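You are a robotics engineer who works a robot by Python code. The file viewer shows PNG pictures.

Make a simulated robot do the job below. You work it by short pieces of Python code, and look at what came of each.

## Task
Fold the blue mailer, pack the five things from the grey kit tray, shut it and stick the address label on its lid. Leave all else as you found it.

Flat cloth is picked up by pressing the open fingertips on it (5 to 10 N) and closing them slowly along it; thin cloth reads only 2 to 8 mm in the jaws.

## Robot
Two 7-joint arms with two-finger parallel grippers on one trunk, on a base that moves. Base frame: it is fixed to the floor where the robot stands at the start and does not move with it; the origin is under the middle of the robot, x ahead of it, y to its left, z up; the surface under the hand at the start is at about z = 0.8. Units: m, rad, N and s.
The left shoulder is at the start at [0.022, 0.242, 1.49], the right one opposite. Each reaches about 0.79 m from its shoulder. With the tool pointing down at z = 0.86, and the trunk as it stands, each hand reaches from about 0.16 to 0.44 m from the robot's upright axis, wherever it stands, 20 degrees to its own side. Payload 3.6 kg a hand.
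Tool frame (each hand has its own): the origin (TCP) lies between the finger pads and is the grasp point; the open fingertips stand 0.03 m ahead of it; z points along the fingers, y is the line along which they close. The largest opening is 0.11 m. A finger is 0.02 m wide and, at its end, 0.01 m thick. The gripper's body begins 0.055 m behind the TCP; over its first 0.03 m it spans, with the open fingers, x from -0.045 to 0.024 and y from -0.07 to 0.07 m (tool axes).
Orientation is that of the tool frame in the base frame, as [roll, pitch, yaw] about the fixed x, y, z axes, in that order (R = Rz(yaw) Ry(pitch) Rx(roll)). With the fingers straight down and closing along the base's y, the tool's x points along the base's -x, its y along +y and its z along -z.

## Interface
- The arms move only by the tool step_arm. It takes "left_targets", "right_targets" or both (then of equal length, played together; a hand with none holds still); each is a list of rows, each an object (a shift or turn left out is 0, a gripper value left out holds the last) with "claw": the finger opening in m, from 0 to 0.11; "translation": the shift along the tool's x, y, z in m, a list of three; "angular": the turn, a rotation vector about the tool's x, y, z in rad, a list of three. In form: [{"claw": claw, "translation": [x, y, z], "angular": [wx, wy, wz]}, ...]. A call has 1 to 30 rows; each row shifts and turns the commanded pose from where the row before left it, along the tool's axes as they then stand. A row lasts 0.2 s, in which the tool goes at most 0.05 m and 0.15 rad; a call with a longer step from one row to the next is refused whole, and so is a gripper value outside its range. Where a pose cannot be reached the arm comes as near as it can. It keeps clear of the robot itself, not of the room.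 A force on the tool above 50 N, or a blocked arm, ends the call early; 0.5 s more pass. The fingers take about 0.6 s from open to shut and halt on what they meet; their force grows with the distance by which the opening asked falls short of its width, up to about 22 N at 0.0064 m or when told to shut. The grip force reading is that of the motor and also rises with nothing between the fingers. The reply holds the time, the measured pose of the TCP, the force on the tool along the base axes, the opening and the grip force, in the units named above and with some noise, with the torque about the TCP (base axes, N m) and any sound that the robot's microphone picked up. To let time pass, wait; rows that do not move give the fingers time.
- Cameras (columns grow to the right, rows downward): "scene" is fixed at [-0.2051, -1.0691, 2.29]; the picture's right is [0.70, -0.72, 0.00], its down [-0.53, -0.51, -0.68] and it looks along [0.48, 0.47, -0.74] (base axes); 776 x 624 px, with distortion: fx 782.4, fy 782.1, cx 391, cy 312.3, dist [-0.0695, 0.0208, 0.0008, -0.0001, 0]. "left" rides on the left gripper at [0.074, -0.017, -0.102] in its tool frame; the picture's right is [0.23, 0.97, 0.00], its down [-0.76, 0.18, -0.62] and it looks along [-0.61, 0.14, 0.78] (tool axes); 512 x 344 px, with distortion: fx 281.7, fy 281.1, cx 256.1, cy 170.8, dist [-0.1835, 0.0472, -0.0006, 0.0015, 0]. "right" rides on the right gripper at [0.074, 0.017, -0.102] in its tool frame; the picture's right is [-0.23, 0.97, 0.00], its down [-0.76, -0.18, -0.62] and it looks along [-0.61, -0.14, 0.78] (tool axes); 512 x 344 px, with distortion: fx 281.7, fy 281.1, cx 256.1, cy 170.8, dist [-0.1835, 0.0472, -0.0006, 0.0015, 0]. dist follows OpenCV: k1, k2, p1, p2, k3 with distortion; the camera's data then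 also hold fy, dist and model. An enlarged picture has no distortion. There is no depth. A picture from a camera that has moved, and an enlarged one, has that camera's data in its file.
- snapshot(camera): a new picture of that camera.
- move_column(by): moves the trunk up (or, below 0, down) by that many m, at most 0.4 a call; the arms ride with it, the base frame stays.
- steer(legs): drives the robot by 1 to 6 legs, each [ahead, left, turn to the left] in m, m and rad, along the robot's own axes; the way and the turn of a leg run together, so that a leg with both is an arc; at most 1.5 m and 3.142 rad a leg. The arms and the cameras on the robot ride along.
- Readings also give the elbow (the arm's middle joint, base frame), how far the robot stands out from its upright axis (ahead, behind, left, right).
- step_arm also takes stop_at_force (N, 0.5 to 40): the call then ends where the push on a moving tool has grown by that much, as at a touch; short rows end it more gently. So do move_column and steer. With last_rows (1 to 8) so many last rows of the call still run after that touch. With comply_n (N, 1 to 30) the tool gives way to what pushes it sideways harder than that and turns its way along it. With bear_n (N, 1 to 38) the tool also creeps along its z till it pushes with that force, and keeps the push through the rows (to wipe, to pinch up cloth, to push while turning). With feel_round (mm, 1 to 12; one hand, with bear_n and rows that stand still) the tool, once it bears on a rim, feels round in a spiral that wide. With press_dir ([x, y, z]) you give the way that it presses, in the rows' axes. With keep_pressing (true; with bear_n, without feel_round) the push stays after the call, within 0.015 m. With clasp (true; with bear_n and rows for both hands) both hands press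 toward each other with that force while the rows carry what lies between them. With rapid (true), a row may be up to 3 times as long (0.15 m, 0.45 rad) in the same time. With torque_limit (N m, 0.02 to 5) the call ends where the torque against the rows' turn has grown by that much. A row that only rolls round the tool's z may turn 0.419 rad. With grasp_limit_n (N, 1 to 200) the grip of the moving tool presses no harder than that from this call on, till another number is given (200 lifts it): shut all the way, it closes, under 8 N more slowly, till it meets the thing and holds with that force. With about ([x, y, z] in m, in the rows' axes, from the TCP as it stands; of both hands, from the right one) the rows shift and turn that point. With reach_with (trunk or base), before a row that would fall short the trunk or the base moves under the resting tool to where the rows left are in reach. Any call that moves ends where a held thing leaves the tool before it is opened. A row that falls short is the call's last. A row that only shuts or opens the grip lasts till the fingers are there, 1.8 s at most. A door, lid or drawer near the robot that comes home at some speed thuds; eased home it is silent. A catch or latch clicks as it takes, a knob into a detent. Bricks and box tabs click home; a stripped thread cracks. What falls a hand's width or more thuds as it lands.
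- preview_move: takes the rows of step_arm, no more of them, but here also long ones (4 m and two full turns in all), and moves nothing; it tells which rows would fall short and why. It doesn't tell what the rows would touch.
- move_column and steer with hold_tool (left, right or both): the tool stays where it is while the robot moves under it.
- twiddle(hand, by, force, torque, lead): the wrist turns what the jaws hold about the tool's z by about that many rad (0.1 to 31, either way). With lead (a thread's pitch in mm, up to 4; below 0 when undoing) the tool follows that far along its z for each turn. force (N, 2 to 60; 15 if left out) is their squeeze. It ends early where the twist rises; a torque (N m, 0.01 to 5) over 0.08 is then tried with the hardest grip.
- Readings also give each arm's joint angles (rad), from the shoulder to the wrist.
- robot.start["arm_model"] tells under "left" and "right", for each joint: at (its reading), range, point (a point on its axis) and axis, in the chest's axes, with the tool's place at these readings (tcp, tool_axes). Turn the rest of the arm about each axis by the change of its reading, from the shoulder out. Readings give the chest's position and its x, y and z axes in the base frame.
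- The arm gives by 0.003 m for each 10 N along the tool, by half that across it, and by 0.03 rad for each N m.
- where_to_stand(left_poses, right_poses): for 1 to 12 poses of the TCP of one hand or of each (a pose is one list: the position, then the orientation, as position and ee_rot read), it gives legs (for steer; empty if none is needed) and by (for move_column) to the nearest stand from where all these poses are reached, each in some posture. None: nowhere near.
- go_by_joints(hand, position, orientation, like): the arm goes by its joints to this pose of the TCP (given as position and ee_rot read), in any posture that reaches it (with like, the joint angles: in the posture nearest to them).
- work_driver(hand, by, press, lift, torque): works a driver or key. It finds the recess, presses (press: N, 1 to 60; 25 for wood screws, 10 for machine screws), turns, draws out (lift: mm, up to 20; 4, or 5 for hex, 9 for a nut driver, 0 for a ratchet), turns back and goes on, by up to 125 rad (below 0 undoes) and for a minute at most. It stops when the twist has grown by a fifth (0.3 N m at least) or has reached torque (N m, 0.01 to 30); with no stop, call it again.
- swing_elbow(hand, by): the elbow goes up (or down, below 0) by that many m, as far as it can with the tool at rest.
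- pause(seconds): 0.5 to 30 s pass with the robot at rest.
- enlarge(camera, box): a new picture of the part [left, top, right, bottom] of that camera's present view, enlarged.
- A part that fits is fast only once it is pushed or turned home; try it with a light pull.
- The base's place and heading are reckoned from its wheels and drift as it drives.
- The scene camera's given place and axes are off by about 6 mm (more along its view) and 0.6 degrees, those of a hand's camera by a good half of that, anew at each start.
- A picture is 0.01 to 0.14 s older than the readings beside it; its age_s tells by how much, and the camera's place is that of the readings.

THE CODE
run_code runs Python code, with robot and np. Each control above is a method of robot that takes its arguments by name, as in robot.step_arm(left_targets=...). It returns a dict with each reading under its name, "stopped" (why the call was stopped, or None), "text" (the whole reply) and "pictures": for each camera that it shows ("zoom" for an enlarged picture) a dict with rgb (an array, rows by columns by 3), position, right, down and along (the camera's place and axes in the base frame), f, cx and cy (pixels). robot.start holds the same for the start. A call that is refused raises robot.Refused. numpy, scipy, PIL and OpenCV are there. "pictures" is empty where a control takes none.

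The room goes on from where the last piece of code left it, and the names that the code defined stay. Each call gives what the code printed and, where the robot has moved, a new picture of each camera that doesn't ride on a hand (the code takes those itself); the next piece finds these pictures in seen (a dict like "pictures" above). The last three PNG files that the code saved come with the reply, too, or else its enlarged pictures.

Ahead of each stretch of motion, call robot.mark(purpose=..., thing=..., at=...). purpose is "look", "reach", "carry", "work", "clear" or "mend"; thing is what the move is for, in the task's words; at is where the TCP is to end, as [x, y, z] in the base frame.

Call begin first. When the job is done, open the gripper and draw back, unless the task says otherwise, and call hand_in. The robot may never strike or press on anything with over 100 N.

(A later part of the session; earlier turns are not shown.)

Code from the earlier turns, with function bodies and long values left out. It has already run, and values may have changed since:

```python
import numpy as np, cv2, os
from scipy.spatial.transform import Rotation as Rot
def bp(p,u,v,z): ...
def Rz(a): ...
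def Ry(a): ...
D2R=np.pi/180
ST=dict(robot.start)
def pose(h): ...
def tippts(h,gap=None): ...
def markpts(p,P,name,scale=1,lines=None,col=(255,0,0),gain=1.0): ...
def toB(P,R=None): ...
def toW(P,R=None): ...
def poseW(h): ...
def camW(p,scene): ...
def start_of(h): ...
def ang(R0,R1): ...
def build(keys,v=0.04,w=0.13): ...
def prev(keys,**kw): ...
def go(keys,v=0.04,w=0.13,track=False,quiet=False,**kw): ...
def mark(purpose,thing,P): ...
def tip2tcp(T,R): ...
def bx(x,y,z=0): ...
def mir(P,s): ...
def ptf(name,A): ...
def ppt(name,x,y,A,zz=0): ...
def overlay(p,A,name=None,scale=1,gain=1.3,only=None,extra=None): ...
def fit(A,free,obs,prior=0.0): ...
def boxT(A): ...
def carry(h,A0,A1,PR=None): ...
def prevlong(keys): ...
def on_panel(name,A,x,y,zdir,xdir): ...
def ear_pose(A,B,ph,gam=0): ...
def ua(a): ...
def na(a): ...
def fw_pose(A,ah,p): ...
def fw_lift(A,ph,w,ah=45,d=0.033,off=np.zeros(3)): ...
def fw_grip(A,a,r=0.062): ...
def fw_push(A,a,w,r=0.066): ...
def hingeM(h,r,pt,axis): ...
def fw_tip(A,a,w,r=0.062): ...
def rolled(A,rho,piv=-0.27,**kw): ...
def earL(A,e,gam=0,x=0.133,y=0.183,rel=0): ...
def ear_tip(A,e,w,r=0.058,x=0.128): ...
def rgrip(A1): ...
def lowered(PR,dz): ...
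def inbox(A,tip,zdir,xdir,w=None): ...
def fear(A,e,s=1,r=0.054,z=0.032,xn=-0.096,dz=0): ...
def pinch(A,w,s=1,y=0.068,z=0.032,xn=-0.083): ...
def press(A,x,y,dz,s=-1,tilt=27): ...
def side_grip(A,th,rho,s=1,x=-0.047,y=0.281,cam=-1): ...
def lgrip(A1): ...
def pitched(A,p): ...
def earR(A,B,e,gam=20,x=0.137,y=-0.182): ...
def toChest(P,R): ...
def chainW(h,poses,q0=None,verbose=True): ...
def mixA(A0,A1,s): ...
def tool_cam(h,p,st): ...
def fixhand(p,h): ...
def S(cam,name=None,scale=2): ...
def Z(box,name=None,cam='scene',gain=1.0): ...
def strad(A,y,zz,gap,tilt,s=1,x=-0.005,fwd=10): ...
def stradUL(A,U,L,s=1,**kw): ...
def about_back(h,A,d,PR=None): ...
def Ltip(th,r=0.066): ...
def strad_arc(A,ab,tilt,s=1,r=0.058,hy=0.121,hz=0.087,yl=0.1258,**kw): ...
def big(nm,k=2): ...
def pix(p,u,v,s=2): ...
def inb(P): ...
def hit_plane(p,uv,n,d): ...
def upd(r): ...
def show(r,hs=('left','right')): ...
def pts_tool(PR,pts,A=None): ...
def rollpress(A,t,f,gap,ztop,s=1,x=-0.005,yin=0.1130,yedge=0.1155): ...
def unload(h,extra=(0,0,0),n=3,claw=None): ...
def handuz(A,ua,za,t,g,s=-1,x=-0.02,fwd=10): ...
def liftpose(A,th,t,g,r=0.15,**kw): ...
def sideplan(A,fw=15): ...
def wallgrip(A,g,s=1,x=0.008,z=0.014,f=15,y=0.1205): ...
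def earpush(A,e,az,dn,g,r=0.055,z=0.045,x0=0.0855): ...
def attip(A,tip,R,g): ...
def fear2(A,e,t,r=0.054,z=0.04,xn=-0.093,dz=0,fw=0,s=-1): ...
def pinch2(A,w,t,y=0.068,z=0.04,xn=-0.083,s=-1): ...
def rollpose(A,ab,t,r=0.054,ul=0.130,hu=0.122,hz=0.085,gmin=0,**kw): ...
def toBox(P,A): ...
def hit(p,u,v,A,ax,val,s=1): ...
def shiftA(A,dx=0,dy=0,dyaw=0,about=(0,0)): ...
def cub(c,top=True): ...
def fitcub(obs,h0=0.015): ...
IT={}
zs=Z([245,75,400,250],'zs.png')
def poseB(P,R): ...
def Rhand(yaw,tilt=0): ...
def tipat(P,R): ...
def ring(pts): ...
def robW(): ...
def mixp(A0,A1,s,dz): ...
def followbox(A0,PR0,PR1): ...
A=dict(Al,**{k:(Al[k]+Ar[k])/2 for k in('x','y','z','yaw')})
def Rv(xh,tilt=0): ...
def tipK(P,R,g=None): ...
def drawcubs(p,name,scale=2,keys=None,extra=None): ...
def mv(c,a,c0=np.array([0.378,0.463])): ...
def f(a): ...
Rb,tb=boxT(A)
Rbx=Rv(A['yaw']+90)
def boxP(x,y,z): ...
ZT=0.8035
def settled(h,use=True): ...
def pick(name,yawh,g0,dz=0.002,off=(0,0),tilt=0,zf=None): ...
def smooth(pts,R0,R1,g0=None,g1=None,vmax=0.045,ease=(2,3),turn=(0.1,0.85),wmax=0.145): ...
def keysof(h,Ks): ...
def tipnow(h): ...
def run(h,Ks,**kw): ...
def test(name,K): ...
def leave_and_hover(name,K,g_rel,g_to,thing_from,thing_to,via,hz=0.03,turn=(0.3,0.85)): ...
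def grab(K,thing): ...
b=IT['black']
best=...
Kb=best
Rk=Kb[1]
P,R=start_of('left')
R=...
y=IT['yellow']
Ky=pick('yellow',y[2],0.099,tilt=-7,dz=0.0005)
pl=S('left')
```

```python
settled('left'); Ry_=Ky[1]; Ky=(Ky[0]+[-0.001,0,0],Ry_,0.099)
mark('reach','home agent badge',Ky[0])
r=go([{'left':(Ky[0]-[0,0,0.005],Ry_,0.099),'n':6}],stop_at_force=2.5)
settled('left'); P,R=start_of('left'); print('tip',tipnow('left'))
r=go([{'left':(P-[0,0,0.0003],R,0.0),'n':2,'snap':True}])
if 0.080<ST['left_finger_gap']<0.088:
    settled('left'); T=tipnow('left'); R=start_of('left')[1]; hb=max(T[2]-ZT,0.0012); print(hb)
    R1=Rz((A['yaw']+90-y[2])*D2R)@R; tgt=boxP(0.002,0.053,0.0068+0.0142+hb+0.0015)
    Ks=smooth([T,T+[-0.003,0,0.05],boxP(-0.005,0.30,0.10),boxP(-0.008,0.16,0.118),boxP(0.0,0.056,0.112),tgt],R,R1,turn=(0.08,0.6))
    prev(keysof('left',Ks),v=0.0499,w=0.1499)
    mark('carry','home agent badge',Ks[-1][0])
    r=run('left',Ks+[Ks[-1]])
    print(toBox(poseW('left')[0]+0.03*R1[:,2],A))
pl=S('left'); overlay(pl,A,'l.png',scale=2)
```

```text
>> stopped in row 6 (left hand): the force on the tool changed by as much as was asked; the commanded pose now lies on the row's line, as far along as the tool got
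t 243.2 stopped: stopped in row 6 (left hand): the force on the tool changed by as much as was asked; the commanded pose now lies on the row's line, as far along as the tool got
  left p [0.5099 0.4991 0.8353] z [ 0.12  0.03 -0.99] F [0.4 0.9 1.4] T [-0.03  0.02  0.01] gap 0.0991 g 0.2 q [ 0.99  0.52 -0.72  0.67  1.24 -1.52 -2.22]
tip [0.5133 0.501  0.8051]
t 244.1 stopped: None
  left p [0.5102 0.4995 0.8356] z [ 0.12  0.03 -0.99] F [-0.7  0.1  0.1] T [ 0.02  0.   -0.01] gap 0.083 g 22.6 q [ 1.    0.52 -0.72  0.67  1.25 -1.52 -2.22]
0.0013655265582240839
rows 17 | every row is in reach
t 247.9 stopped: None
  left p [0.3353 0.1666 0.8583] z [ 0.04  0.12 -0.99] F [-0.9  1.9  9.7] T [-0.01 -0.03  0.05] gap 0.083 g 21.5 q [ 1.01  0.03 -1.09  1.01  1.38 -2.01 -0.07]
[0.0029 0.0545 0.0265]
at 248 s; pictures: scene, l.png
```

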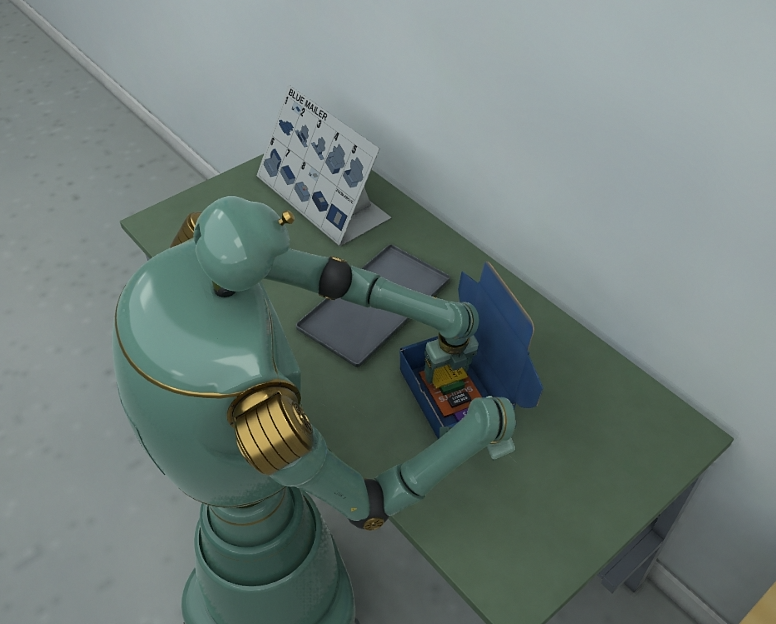

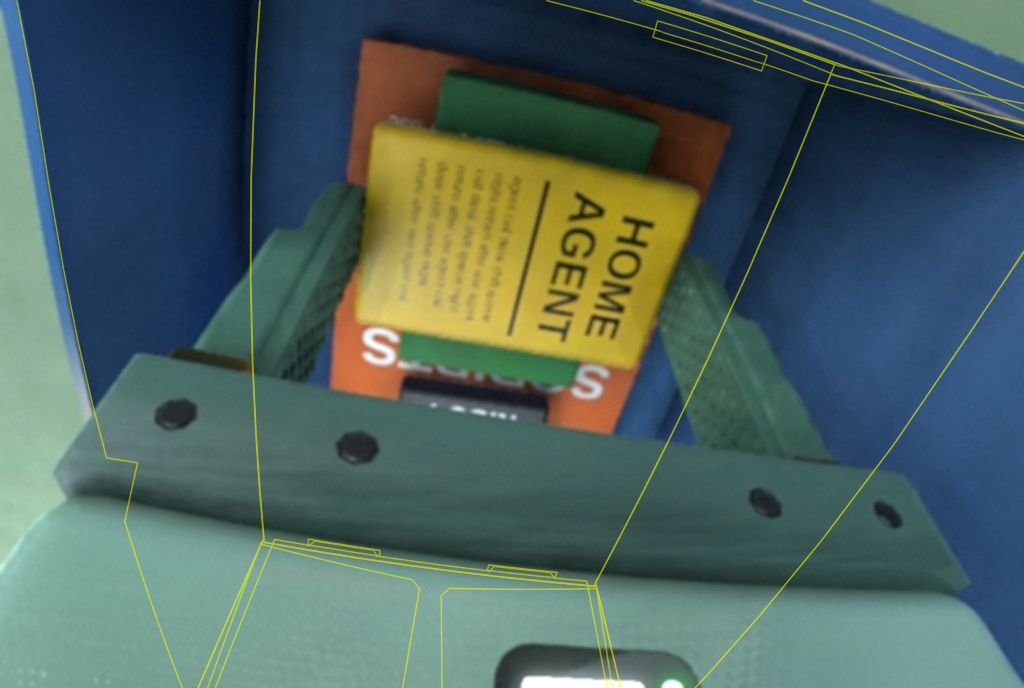

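```python
A.update(B=87,lid=0,tuck=0,dL=0,dR=0,eBR=90,eFR=90,eFL=90,eBL=90)
def flapgrip(A,s,e=None,beta=50,l=0.110,d=0.040,back=0,g=None,**ang_):
    n='dL' if s>0 else 'dR'; a=dict(A,**ang_)
    if e is not None: a[n]=e
    b=beta*D2R; P,R=on_panel(n,a,0.164+l,s*(0.112+d),[-np.sin(b),-s*np.cos(b),0],[-np.cos(b),s*np.sin(b),0])
    return (P-back*R[:,2],R)+(() if g is None else (g,))
def tuckgrip(A,tau,gam=45,r=0.05,y=-0.078,back=0,g=None):
    a=dict(A,tuck=tau); b=gam*D2R
    P,R=on_panel('tuck',a,0.323+r,y,[-np.sin(b),np.cos(b),0],[-np.cos(b),-np.sin(b),0])
    return (P-back*R[:,2],R)+(() if g is None else (g,))
def seqflap(s): return [flapgrip(A,s,0,back=0.09),flapgrip(A,s,0),flapgrip(A,s,45),flapgrip(A,s,95),flapgrip(A,s,95,B=91,lid=25),flapgrip(A,s,95,B=91,lid=49)]
print('LEFT'); o=chainW('left',[tipK(boxP(0,0.2,0.13),Rv(A['yaw']+90,15))]+seqflap(1))
for gam in (45,35,25):
    print('RIGHT',gam); o=chainW('right',[tuckgrip(A,0,gam,back=0.08),tuckgrip(A,0,gam),tuckgrip(A,50,gam),tuckgrip(A,95,gam),tuckgrip(A,50,gam),tuckgrip(A,50,gam,back=0.07)]+(seqflap(-1) if gam==45 else []))
```

```text
LEFT
left err 0.000 0.00 q [ 0.94  0.59 -0.76  1.52  1.86 -2.06 -0.24] elbow [0.2  0.57 1.09] wrist [0.39 0.36 1.14]
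left err 0.000 0.00 q [ 1.27  0.39 -0.58  0.79  2.15 -2.15 -0.56] elbow [0.25 0.5  1.16] wrist [0.51 0.41 1.21]
left err 0.000 0.00 q [ 1.15  0.28 -0.6   0.79  1.97 -1.93 -0.68] elbow [0.23 0.47 1.12] wrist [0.49 0.35 1.14]
left err 0.000 0.00 q [ 0.82  0.45 -0.58  1.59  1.39 -1.58  0.29] elbow [0.18 0.54 1.05] wrist [0.37 0.34 1.15]
left err 0.000 0.00 q [ 0.73  0.13 -0.61  1.71  0.74 -2.04  1.37] elbow [0.15 0.45 1.02] wrist [0.29 0.23 1.15]
left err 0.000 0.00 q [ 0.5   0.39 -0.94  1.96  0.01 -1.55  1.61] elbow [0.1  0.54 0.99] wrist [0.18 0.27 1.04]
left err 0.000 0.00 q [ 0.44  0.44 -1.18  1.74 -0.73 -1.4   2.14] elbow [0.08 0.56 0.98] wrist [0.14 0.28 0.93]
RIGHT 45
right err 0.000 0.00 q [ 1.34 -0.05  0.24  0.81  1.82 -2.76 -0.09] elbow [ 0.09 -0.06  1.18] wrist [ 0.34 -0.17  1.28]
right err 0.000 0.00 q [ 1.22 -0.15  0.2   0.84  1.54 -2.47 -0.34] elbow [ 0.09 -0.02  1.15] wrist [ 0.35 -0.11  1.23]
right err 0.000 0.00 q [ 0.66 -0.25  0.14  1.73  1.2  -1.95 -1.15] elbow [0.   0.04 1.01] wrist [ 0.22 -0.07  1.17]
right err 0.000 0.00 q [ 0.35 -0.35  0.23  1.73  1.38 -1.29 -2.46] elbow [-0.07  0.09  0.97] wrist [ 0.17 -0.06  1.04]
right err 0.000 0.00 q [ 0.67 -0.32  0.21  1.73  1.17 -2.01 -1.19] elbow [0.01 0.06 1.02] wrist [ 0.22 -0.07  1.17]
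right err 0.000 0.00 q [ 0.66 -0.21  0.23  1.92  1.46 -2.27 -0.92] elbow [-0.    0.02  1.01] wrist [ 0.17 -0.11  1.2 ]
right err 0.000 0.00 q [ 1.21  0.14  0.06  0.77  1.78 -2.56 -0.41] elbow [ 0.06 -0.1   1.14] wrist [ 0.32 -0.23  1.21]
right err 0.000 0.00 q [ 1.1   0.05  0.01  0.77  1.55 -2.26 -0.63] elbow [ 0.06 -0.07  1.11] wrist [ 0.33 -0.17  1.14]
right err 0.000 0.00 q [ 0.68 -0.05  0.    1.58  1.12 -2.06  0.09] elbow [-0.01 -0.02  1.01] wrist [ 0.24 -0.09  1.15]
right err 0.000 0.00 q [ 0.56 -0.28 -0.2   1.7   0.27 -1.93  0.84] elbow [-0.02  0.07  1.  ] wrist [0.23 0.04 1.15]
right err 0.000 0.00 q [ 0.2   0.05 -0.53  1.96 -0.21 -1.25  1.04] elbow [-0.14  0.01  0.94] wrist [0.12 0.08 1.04]
right err 0.000 0.00 q [ 0.12  0.21 -0.73  1.73 -1.11 -0.93  1.83] elbow [-0.19 -0.03  0.94] wrist [0.08 0.09 0.93]
RIGHT 35
right err 0.000 0.00 q [ 1.29 -0.03  0.34  0.81  1.85 -2.7  -0.17] elbow [ 0.09 -0.06  1.16] wrist [ 0.33 -0.2   1.25]
right err 0.000 0.00 q [ 1.19 -0.15  0.31  0.84  1.59 -2.43 -0.4 ] elbow [ 0.09 -0.02  1.14] wrist [ 0.35 -0.13  1.2 ]
right err 0.000 0.00 q [ 0.72 -0.33  0.32  1.62  1.37 -2.1  -1.24] elbow [0.02 0.05 1.03] wrist [ 0.23 -0.1   1.15]
right err 0.000 0.00 q [ 0.46 -0.37  0.37  1.63  1.53 -1.61 -2.42] elbow [-0.04  0.09  0.99] wrist [ 0.19 -0.08  1.04]
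right err 0.000 0.00 q [ 0.7  -0.26  0.24  1.62  1.4  -2.02 -1.22] elbow [0.01 0.04 1.02] wrist [ 0.23 -0.1   1.15]
right err 0.000 0.00 q [ 0.67 -0.1   0.24  1.78  1.67 -2.18 -1.  ] elbow [-0.01 -0.01  1.01] wrist [ 0.18 -0.14  1.18]
RIGHT 25
right err 0.000 0.00 q [ 1.24 -0.01  0.41  0.79  1.89 -2.61 -0.28] elbow [ 0.08 -0.07  1.15] wrist [ 0.32 -0.22  1.21]
right err 0.000 0.00 q [ 1.16 -0.15  0.39  0.83  1.66 -2.38 -0.47] elbow [ 0.08 -0.03  1.13] wrist [ 0.34 -0.15  1.17]
right err 0.000 0.00 q [ 0.78 -0.35  0.46  1.49  1.54 -2.24 -1.27] elbow [0.03 0.05 1.04] wrist [ 0.24 -0.12  1.13]
right err 0.000 0.00 q [ 0.59 -0.37  0.49  1.5   1.66 -1.91 -2.35] elbow [-0.01  0.07  1.  ] wrist [ 0.21 -0.11  1.04]
right err 0.000 0.00 q [ 0.74 -0.25  0.32  1.49  1.59 -2.1  -1.27] elbow [0.02 0.03 1.03] wrist [ 0.24 -0.12  1.13]
right err 0.000 0.00 q [ 0.71 -0.08  0.31  1.6   1.85 -2.22 -1.09] elbow [ 0.   -0.02  1.02] wrist [ 0.2  -0.17  1.15]
at 248 s; pictures: none, as the robot has not moved
```

```python
GAM=30
def tipof(K): return K[0]+0.03*K[1][:,2]
def both(L,Rr):
    n=max(len(L),len(Rr)); L=L+[L[-1]]*(n-len(L)); Rr=Rr+[Rr[-1]]*(n-len(Rr))
    return [{'left':a,'right':b,'n':1} for a,b in zip(L,Rr)]
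def run2(L,Rr,**kw): return go(both(L,Rr),v=0.0499,w=0.1499,**kw)
def prev2(L,Rr): return prev(both(L,Rr),v=0.0499,w=0.1499)
settled('left'); P,R=start_of('left')
mark('clear','home agent badge',P+[0,0,0.1])
r=go([{'left':(P+[0,0,0.003],R,0.095),'n':1},{'left':(P+[0,0,0.008],R,0.095),'n':1}])
settled('left'); settled('right')
KL=flapgrip(A,1,0,back=0.09,g=0.03); KR=tuckgrip(A,0,GAM,y=-0.08,back=0.085,g=0.03)
T=tipnow('left')
L=smooth([T,[T[0],T[1],0.915],boxP(-0.005,0.18,0.17),boxP(0.035,0.225,0.235),tipof(KL)],start_of('left')[1],KL[1],0.095,0.03,turn=(0.25,0.85))
Rr=smooth([tipnow('right'),boxP(0.02,-0.2,0.28),tipof(KR)],start_of('right')[1],KR[1],0.03,0.03,turn=(0.0,0.85),ease=(1,2))
print(len(L),len(Rr)); prev2(L,Rr); o=chainW('right',Rr[::2]+Rr[-1:])
```

```text
t 248.8 stopped: None
  left p [0.334  0.1655 0.8625] z [ 0.04  0.12 -0.99] F [-1.  -0.1 -0.4] T [0.01 0.01 0.02] gap 0.0951 g 0.1 q [ 1.01  0.03 -1.09  1.03  1.39 -2.04 -0.05]
13 15
rows 15 | every row is in reach
right err 0.000 0.00 q [ 0.48  0.08  0.11  1.94  1.59 -2.63  1.23] elbow [-0.07 -0.04  0.98] wrist [ 0.14 -0.14  1.15]
right err 0.000 0.00 q [ 0.55  0.11  0.16  1.9   1.77 -2.63  1.04] elbow [-0.05 -0.06  0.99] wrist [ 0.14 -0.16  1.17]
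right err 0.000 0.00 q [ 0.64  0.14  0.19  1.81  1.96 -2.65  0.85] elbow [-0.04 -0.08  1.  ] wrist [ 0.15 -0.19  1.19]
right err 0.000 0.00 q [ 0.75  0.16  0.21  1.67  2.13 -2.69  0.67] elbow [-0.01 -0.09  1.03] wrist [ 0.18 -0.21  1.21]
right err 0.000 0.00 q [ 0.89  0.13  0.22  1.46  2.24 -2.75  0.45] elbow [ 0.02 -0.09  1.06] wrist [ 0.22 -0.23  1.22]
right err 0.000 0.00 q [ 1.05  0.08  0.25  1.17  2.27 -2.83  0.19] elbow [ 0.05 -0.08  1.1 ] wrist [ 0.27 -0.23  1.22]
right err 0.000 0.00 q [ 1.21 -0.01  0.38  0.9   2.06 -2.83 -0.05] elbow [ 0.08 -0.07  1.14] wrist [ 0.31 -0.22  1.23]
right err 0.000 0.00 q [ 1.28 -0.04  0.45  0.8   1.87 -2.75 -0.17] elbow [ 0.09 -0.06  1.16] wrist [ 0.32 -0.22  1.23]
right err 0.000 0.00 q [ 1.28 -0.04  0.45  0.8   1.87 -2.75 -0.17] elbow [ 0.09 -0.06  1.16] wrist [ 0.32 -0.22  1.23]
at 249 s; pictures: scene
```

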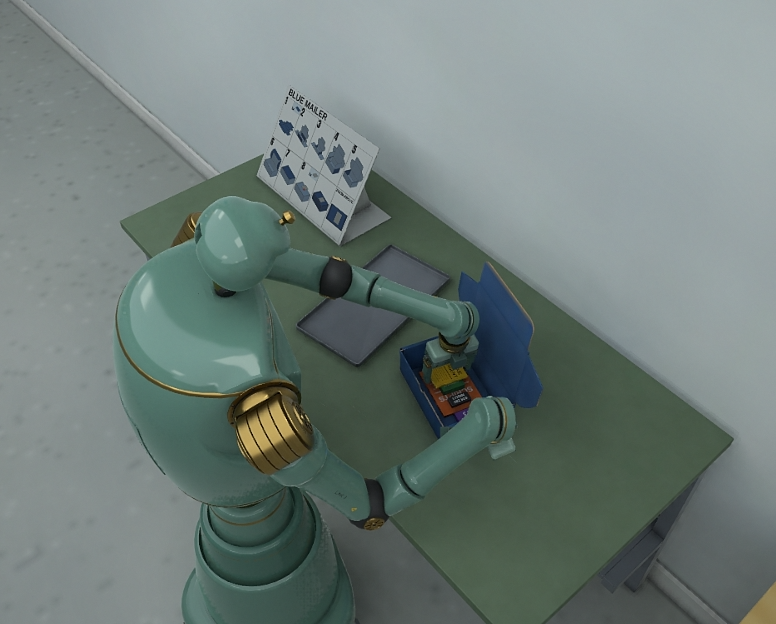

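```python
def fwd_(K,deg):
    z=K[1][:,2]; ax=np.cross(z,Rb[:,0]); ax/=np.linalg.norm(ax); R=Rot.from_rotvec(ax*deg*D2R).as_matrix()@K[1]
    return tipK(tipof(K),R,K[2] if len(K)>2 else None)
KR2=fwd_(KR,16)
Rr=smooth([tipnow('right'),boxP(0.035,-0.18,0.265),tipof(KR2)],start_of('right')[1],KR2[1],0.03,0.034,turn=(0.0,0.85),ease=(1,2))
prev2(L,Rr); print([round(float(q[5]),2) for q,_,_ in chainW('right',Rr,verbose=False)])
mark('reach','lid flaps of the mailer',KL[0])
r=run2(L,Rr)
print(settled('left')[0]-KL[0],settled('right')[0]-KR2[0])
pl=S('left'); overlay(pl,A,'l.png',scale=2)
pr=S('right'); overlay(pr,A,'r.png',scale=2)
zz1=Z([385,220,575,460],None); overlay(zz1,A,'o2.png',gain=1.6,scale=1.5)
```

```text
rows 14 | every row is in reach
[-2.61, -2.58, -2.56, -2.55, -2.54, -2.54, -2.54, -2.54, -2.55, -2.56, -2.57, -2.54, -2.51, -2.5]
t 252.7 stopped: None
  left p [0.4703 0.2902 1.0643] z [-0.23 -0.6  -0.76] F [ 0.2  0.8 -0.7] T [0.   0.   0.01] gap 0.03 g 0.0 q [ 1.24  0.36 -0.5   0.82  2.12 -2.2  -0.51]
  right p [ 0.3604 -0.0522  1.136 ] z [ 0.49  0.73 -0.48] F [ 0.1 -0.1 -0.4] T [ 0.01  0.01 -0.02] gap 0.0336 g 0.0 q [ 1.01  0.    0.23  1.3   1.78 -2.34 -0.24]
[-0.0012 -0.0015  0.0008] [-0.0001  0.0019  0.0003]
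at 253 s; pictures: scene, l.png, r.png, o2.png
```

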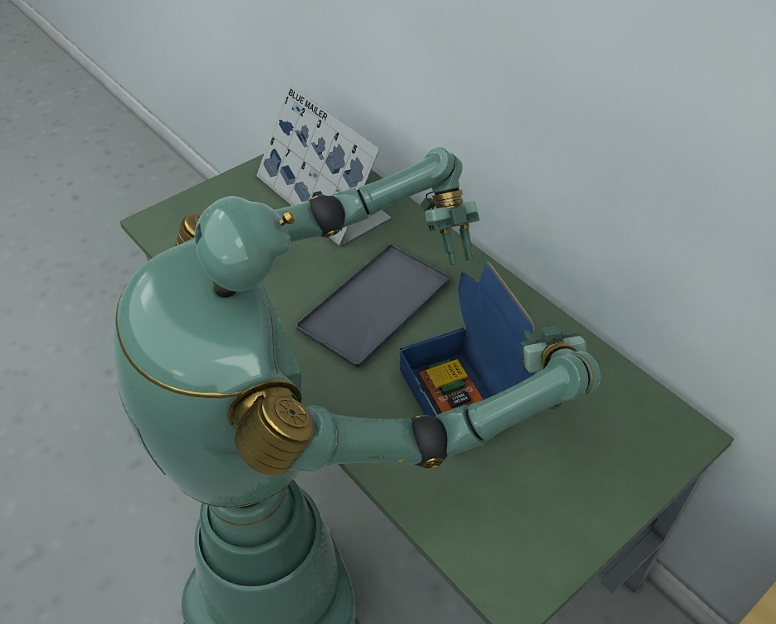

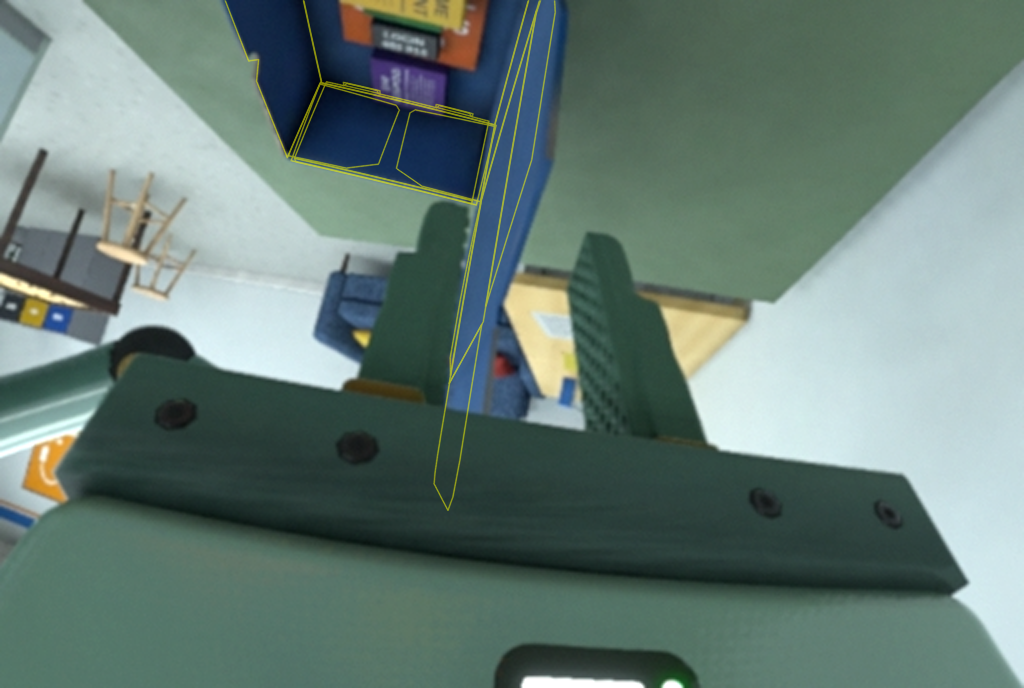

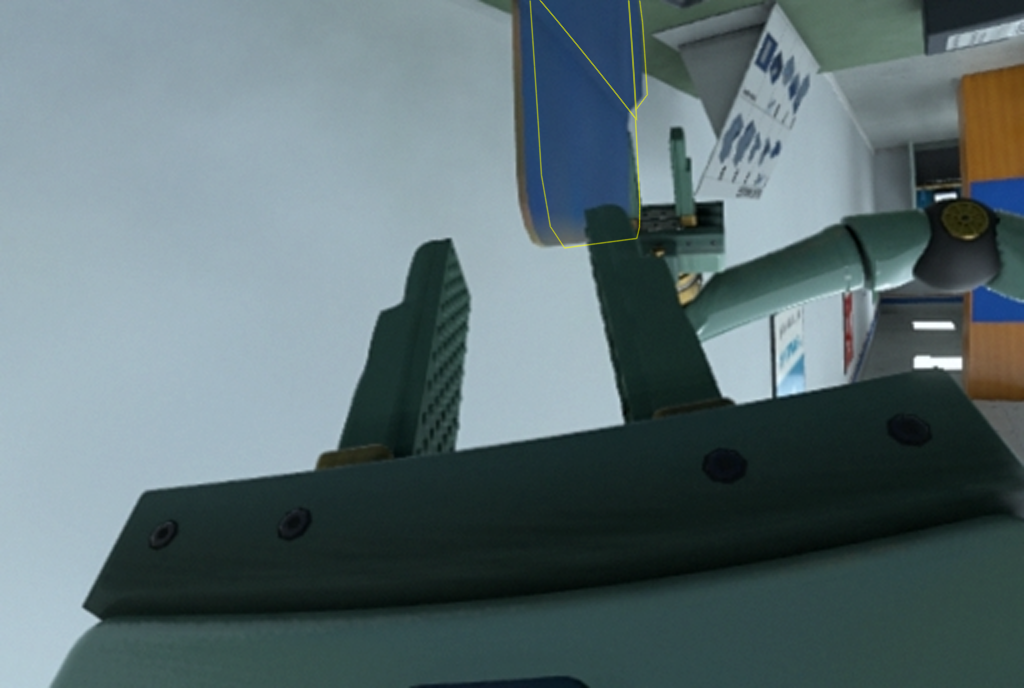

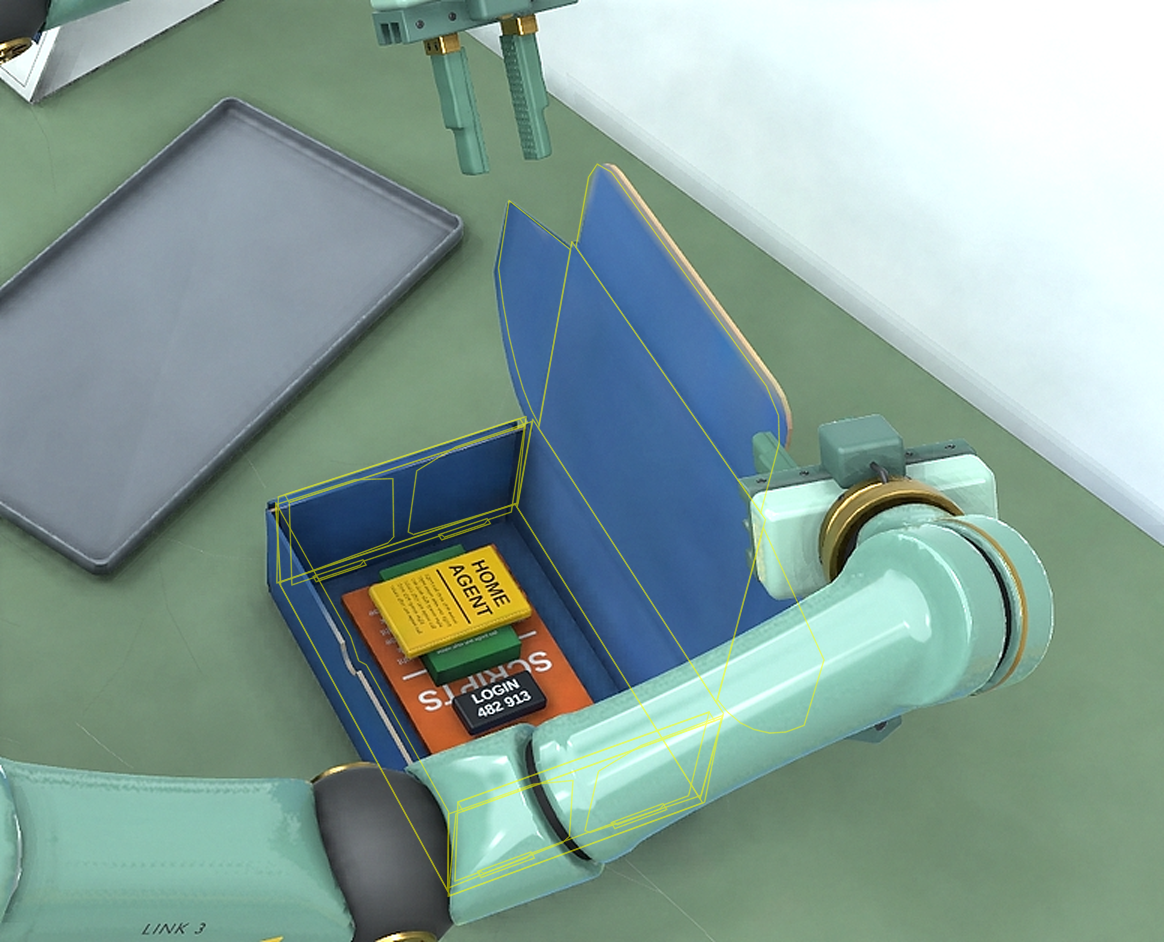

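```python
A.update(B=86)
settled('left'); settled('right')
KL=flapgrip(A,1,0,g=0.026); KR=tuckgrip(A,0,GAM,y=-0.08,g=0.026)
L=[flapgrip(A,1,0,back=b,g=0.03) for b in (0.072,0.042,0.016,0.003)]+[KL,(KL[0],KL[1],0.0),(KL[0],KL[1],0.0)]
Rr=[fwd_(tuckgrip(A,0,GAM,y=-0.08,back=b,g=0.034),f) for b,f in ((0.07,13),(0.042,7),(0.016,2),(0.003,0.01))]+[KR,(KR[0],KR[1],0.0),(KR[0],KR[1],0.0)]
prev2(L,Rr)
mark('reach','lid flaps of the mailer',KR[0])
r=run2(L,Rr)
print(settled('left')[0]-KL[0],settled('right')[0]-KR[0])
pl=S('left'); overlay(pl,A,'l.png',scale=2)
pr=S('right'); overlay(pr,A,'r.png',scale=2)
```

```text
rows 7 | every row is in reach
t 254.8 stopped: None
  left p [0.4536 0.2382 0.9926] z [-0.24 -0.6  -0.76] F [ 1.   0.9 -0.2] T [0.04 0.04 0.  ] gap 0.0025 g 22.0 q [ 1.16  0.25 -0.51  0.75  1.92 -2.   -0.67]
  right p [0.3904 0.0117 1.0935] z [ 0.23  0.84 -0.5 ] F [-1.8 -0.6  2.7] T [-0.03  0.06  0.02] gap 0.0024 g 21.9 q [ 1.18 -0.07  0.17  0.79  1.74 -2.29 -0.45]
[-0.0009  0.0032 -0.0013] [-0.0006  0.0007 -0.0006]
at 255 s; pictures: scene, l.png, r.png
```

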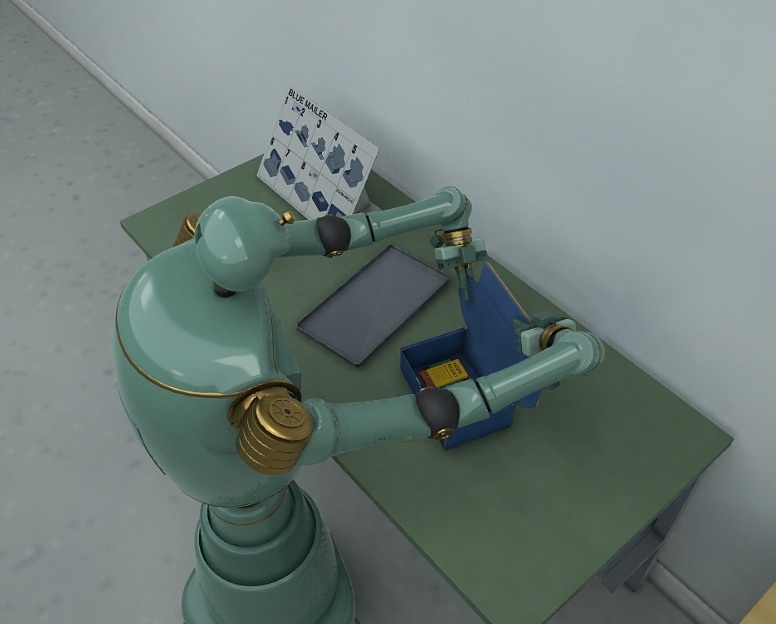

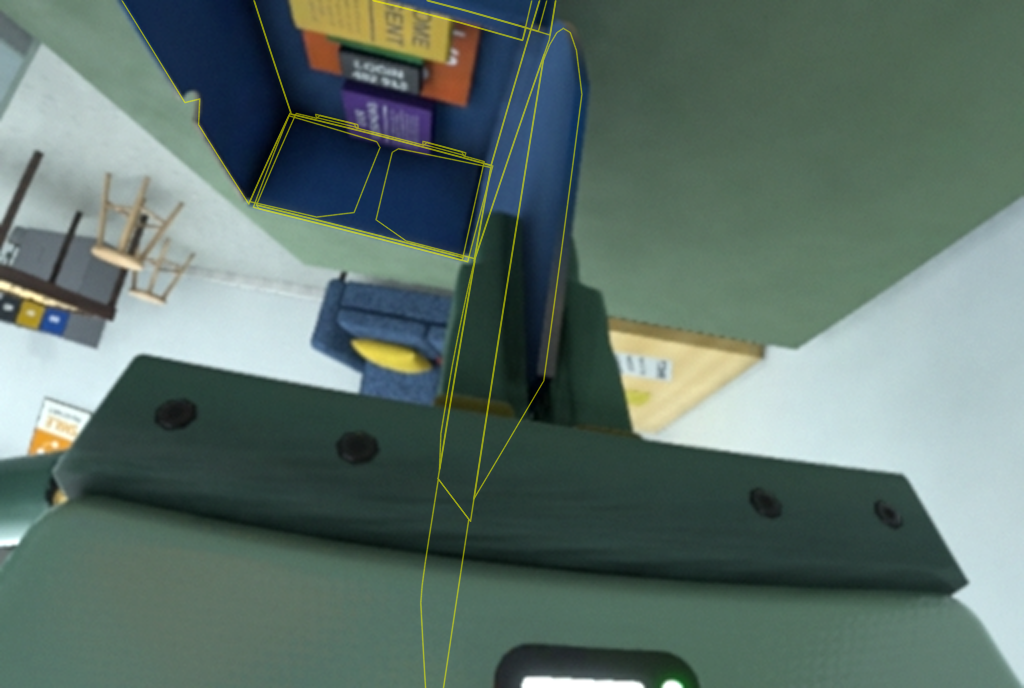

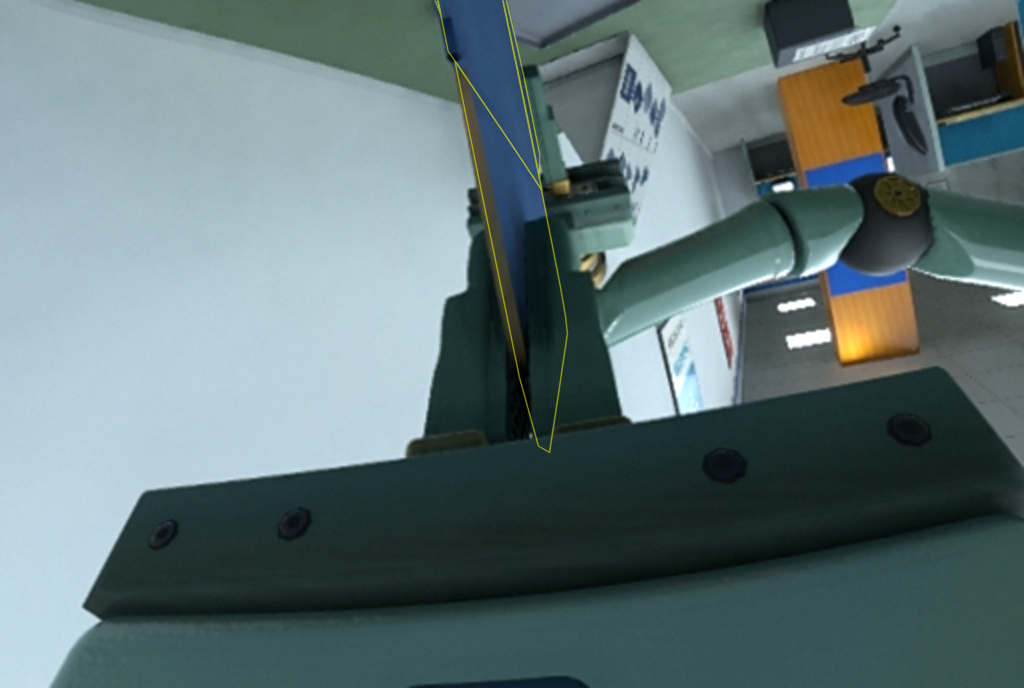

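```python
settled('right')
Ks=[tuckgrip(A,t,GAM,y=-0.08) for t in (4,11,19,27,35,43,51,59,67,75,83,90,95)]
prev(keysof('right',Ks),v=0.0499,w=0.1499)
mark('work','tuck flap of the mailer',Ks[-1][0])
r=run('right',Ks); show(r,['left'])
pl=S('left'); overlay(pl,dict(A,tuck=95),'l.png',scale=2)
pr=S('right'); overlay(pr,dict(A,tuck=95),'r.png',scale=2)
zz1=Z([385,220,575,460],None); overlay(zz1,dict(A,tuck=95),'o2.png',gain=1.6,scale=1.5)
```

```text
rows 13 | every row is in reach
t 257.8 stopped: None
  right p [0.3399 0.0267 1.0431] z [0.73 0.68 0.  ] F [0.5 3.3 0. ] T [0.08 0.32 0.31] gap 0.0024 g 21.6 q [ 0.48 -0.16  0.19  1.56  1.67 -1.5  -2.38]
t 257.8 stopped: None
  left p [0.4539 0.2364 0.9924] z [-0.24 -0.6  -0.77] F [-0.2 -4.5 -0.1] T [-0.07 -0.23  0.04] gap 0.0025 g 21.8 q [ 1.15  0.25 -0.51  0.76  1.92 -1.98 -0.67]
at 258 s; pictures: scene, l.png, r.png, o2.png
```

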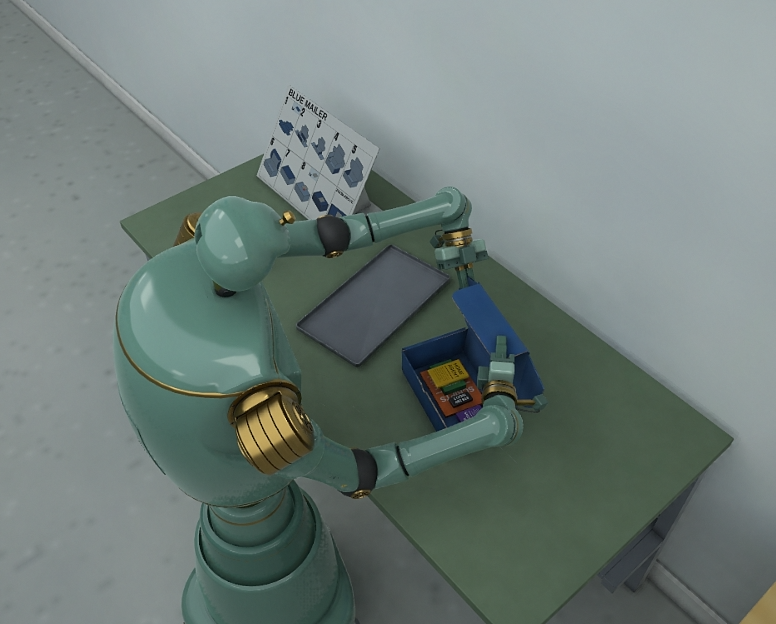

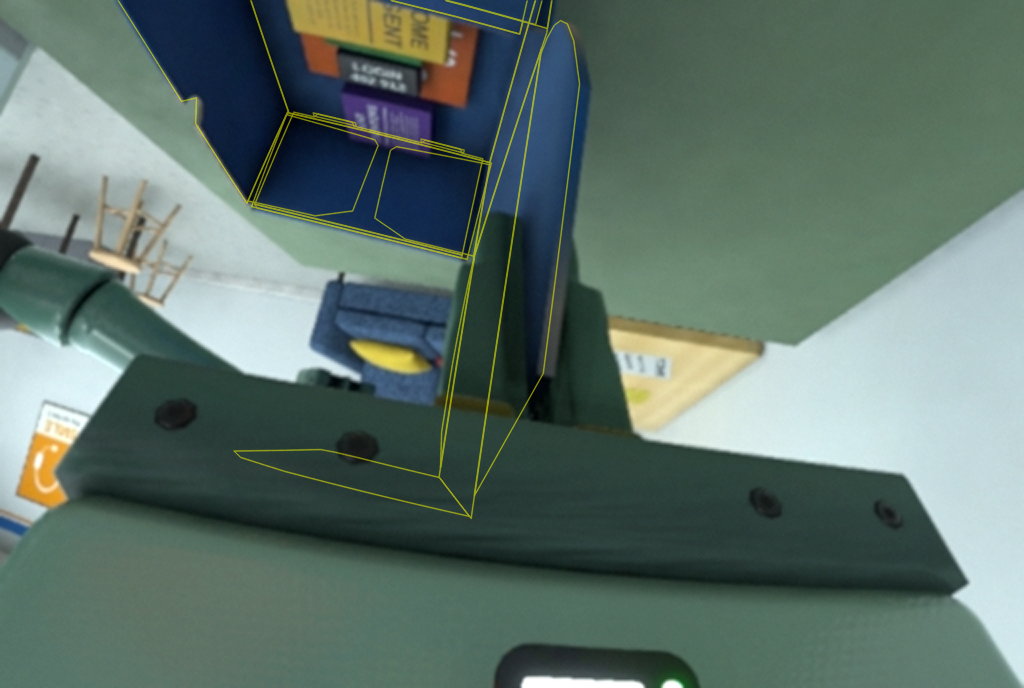

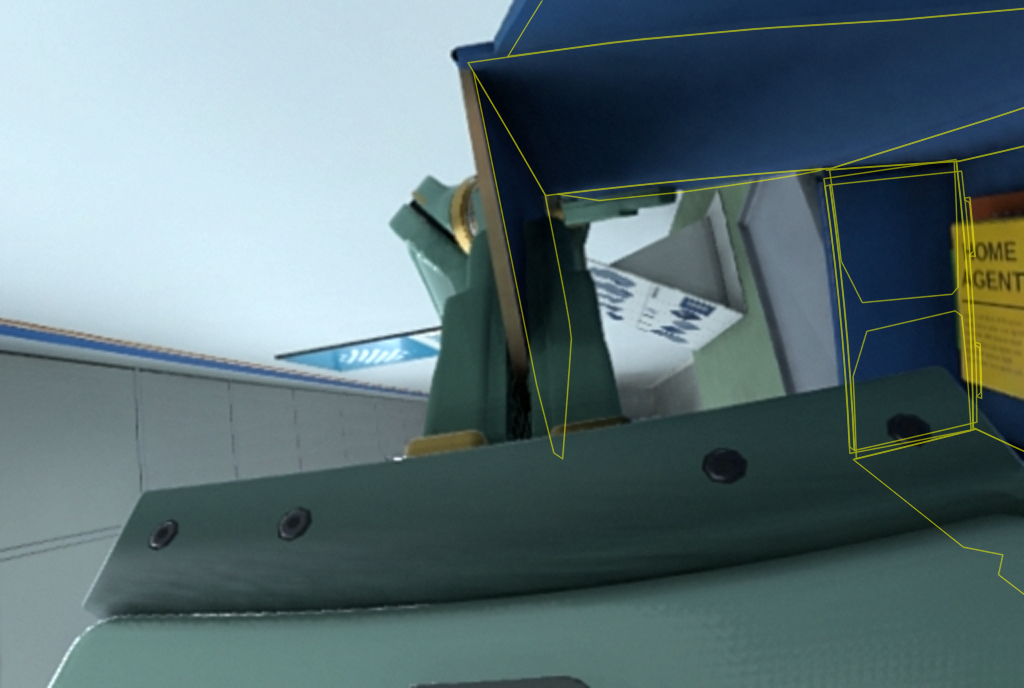

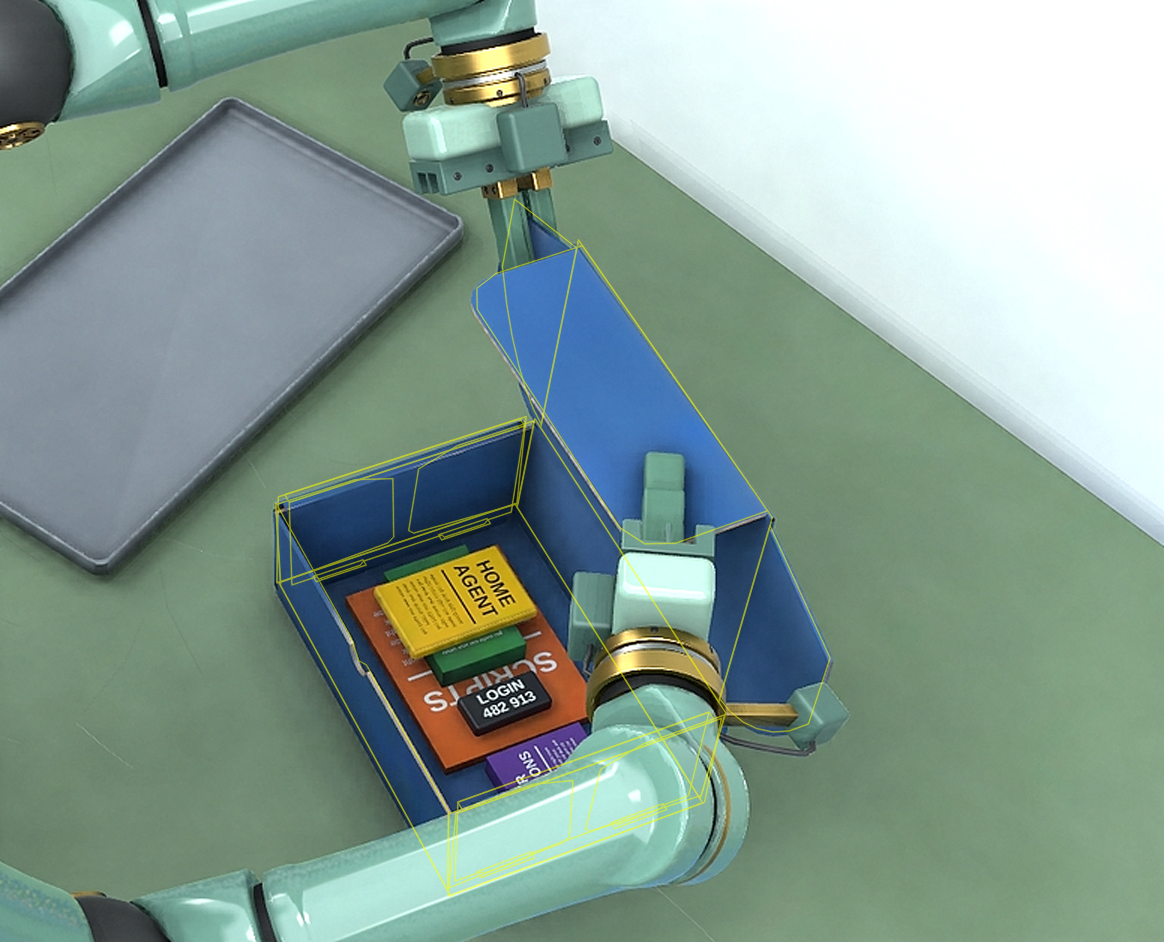

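```python
A=shiftA(A,0.001,-0.001)
Rb,tb=boxT(A)
settled('right')
Ks=[tuckgrip(A,t,GAM,y=-0.08) for t in (89,81,73,65,58)]+[tuckgrip(A,52,GAM,y=-0.08,g=0.02),tuckgrip(A,50,GAM,y=-0.08,back=0.012,g=0.03),tuckgrip(A,48,GAM,y=-0.08,back=0.045,g=0.032)]
K1=Ks[-1]; K2=fwd_(flapgrip(A,-1,0,back=0.085,g=0.034),14)
Ks2=smooth([tipof(K1),tipof(tuckgrip(A,48,GAM,y=-0.08,back=0.095)),boxP(0.075,-0.175,0.268),tipof(K2)],K1[1],K2[1],0.032,0.034,ease=(0,2),turn=(0.05,0.95))
prev(keysof('right',Ks+Ks2),v=0.0499,w=0.1499)
mark('clear','tuck flap of the mailer',K1[0]); r=run('right',Ks,track=True,quiet=True)
mark('reach','right dust flap of the mailer',flapgrip(A,-1,0)[0]); r=run('right',Ks2); show(r,['left'])
settled('right')
pr=S('right'); overlay(pr,dict(A,tuck=48),'r.png',scale=2)
zz1=Z([385,220,575,460],None); overlay(zz1,dict(A,tuck=48),'o2.png',gain=1.6,scale=1.5)
```

```text
rows 16 | every row is in reach
t 262.2 stopped: None
  right p [ 0.3426 -0.1056  1.0577] z [ 0.37  0.55 -0.75] F [-1.1  1.3  0.1] T [-0.03 -0.    0.02] gap 0.0337 g 0.0 q [ 1.01  0.36 -0.27  1.19  1.84 -2.06 -0.46]
t 262.2 stopped: None
  left p [0.4539 0.2361 0.9918] z [-0.24 -0.6  -0.77] F [-0.1  0.8  0.8] T [ 0.02  0.03 -0.02] gap 0.0025 g 21.5 q [ 1.15  0.24 -0.51  0.74  1.92 -1.99 -0.68]
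at 262 s; pictures: scene, r.png, o2.png
```

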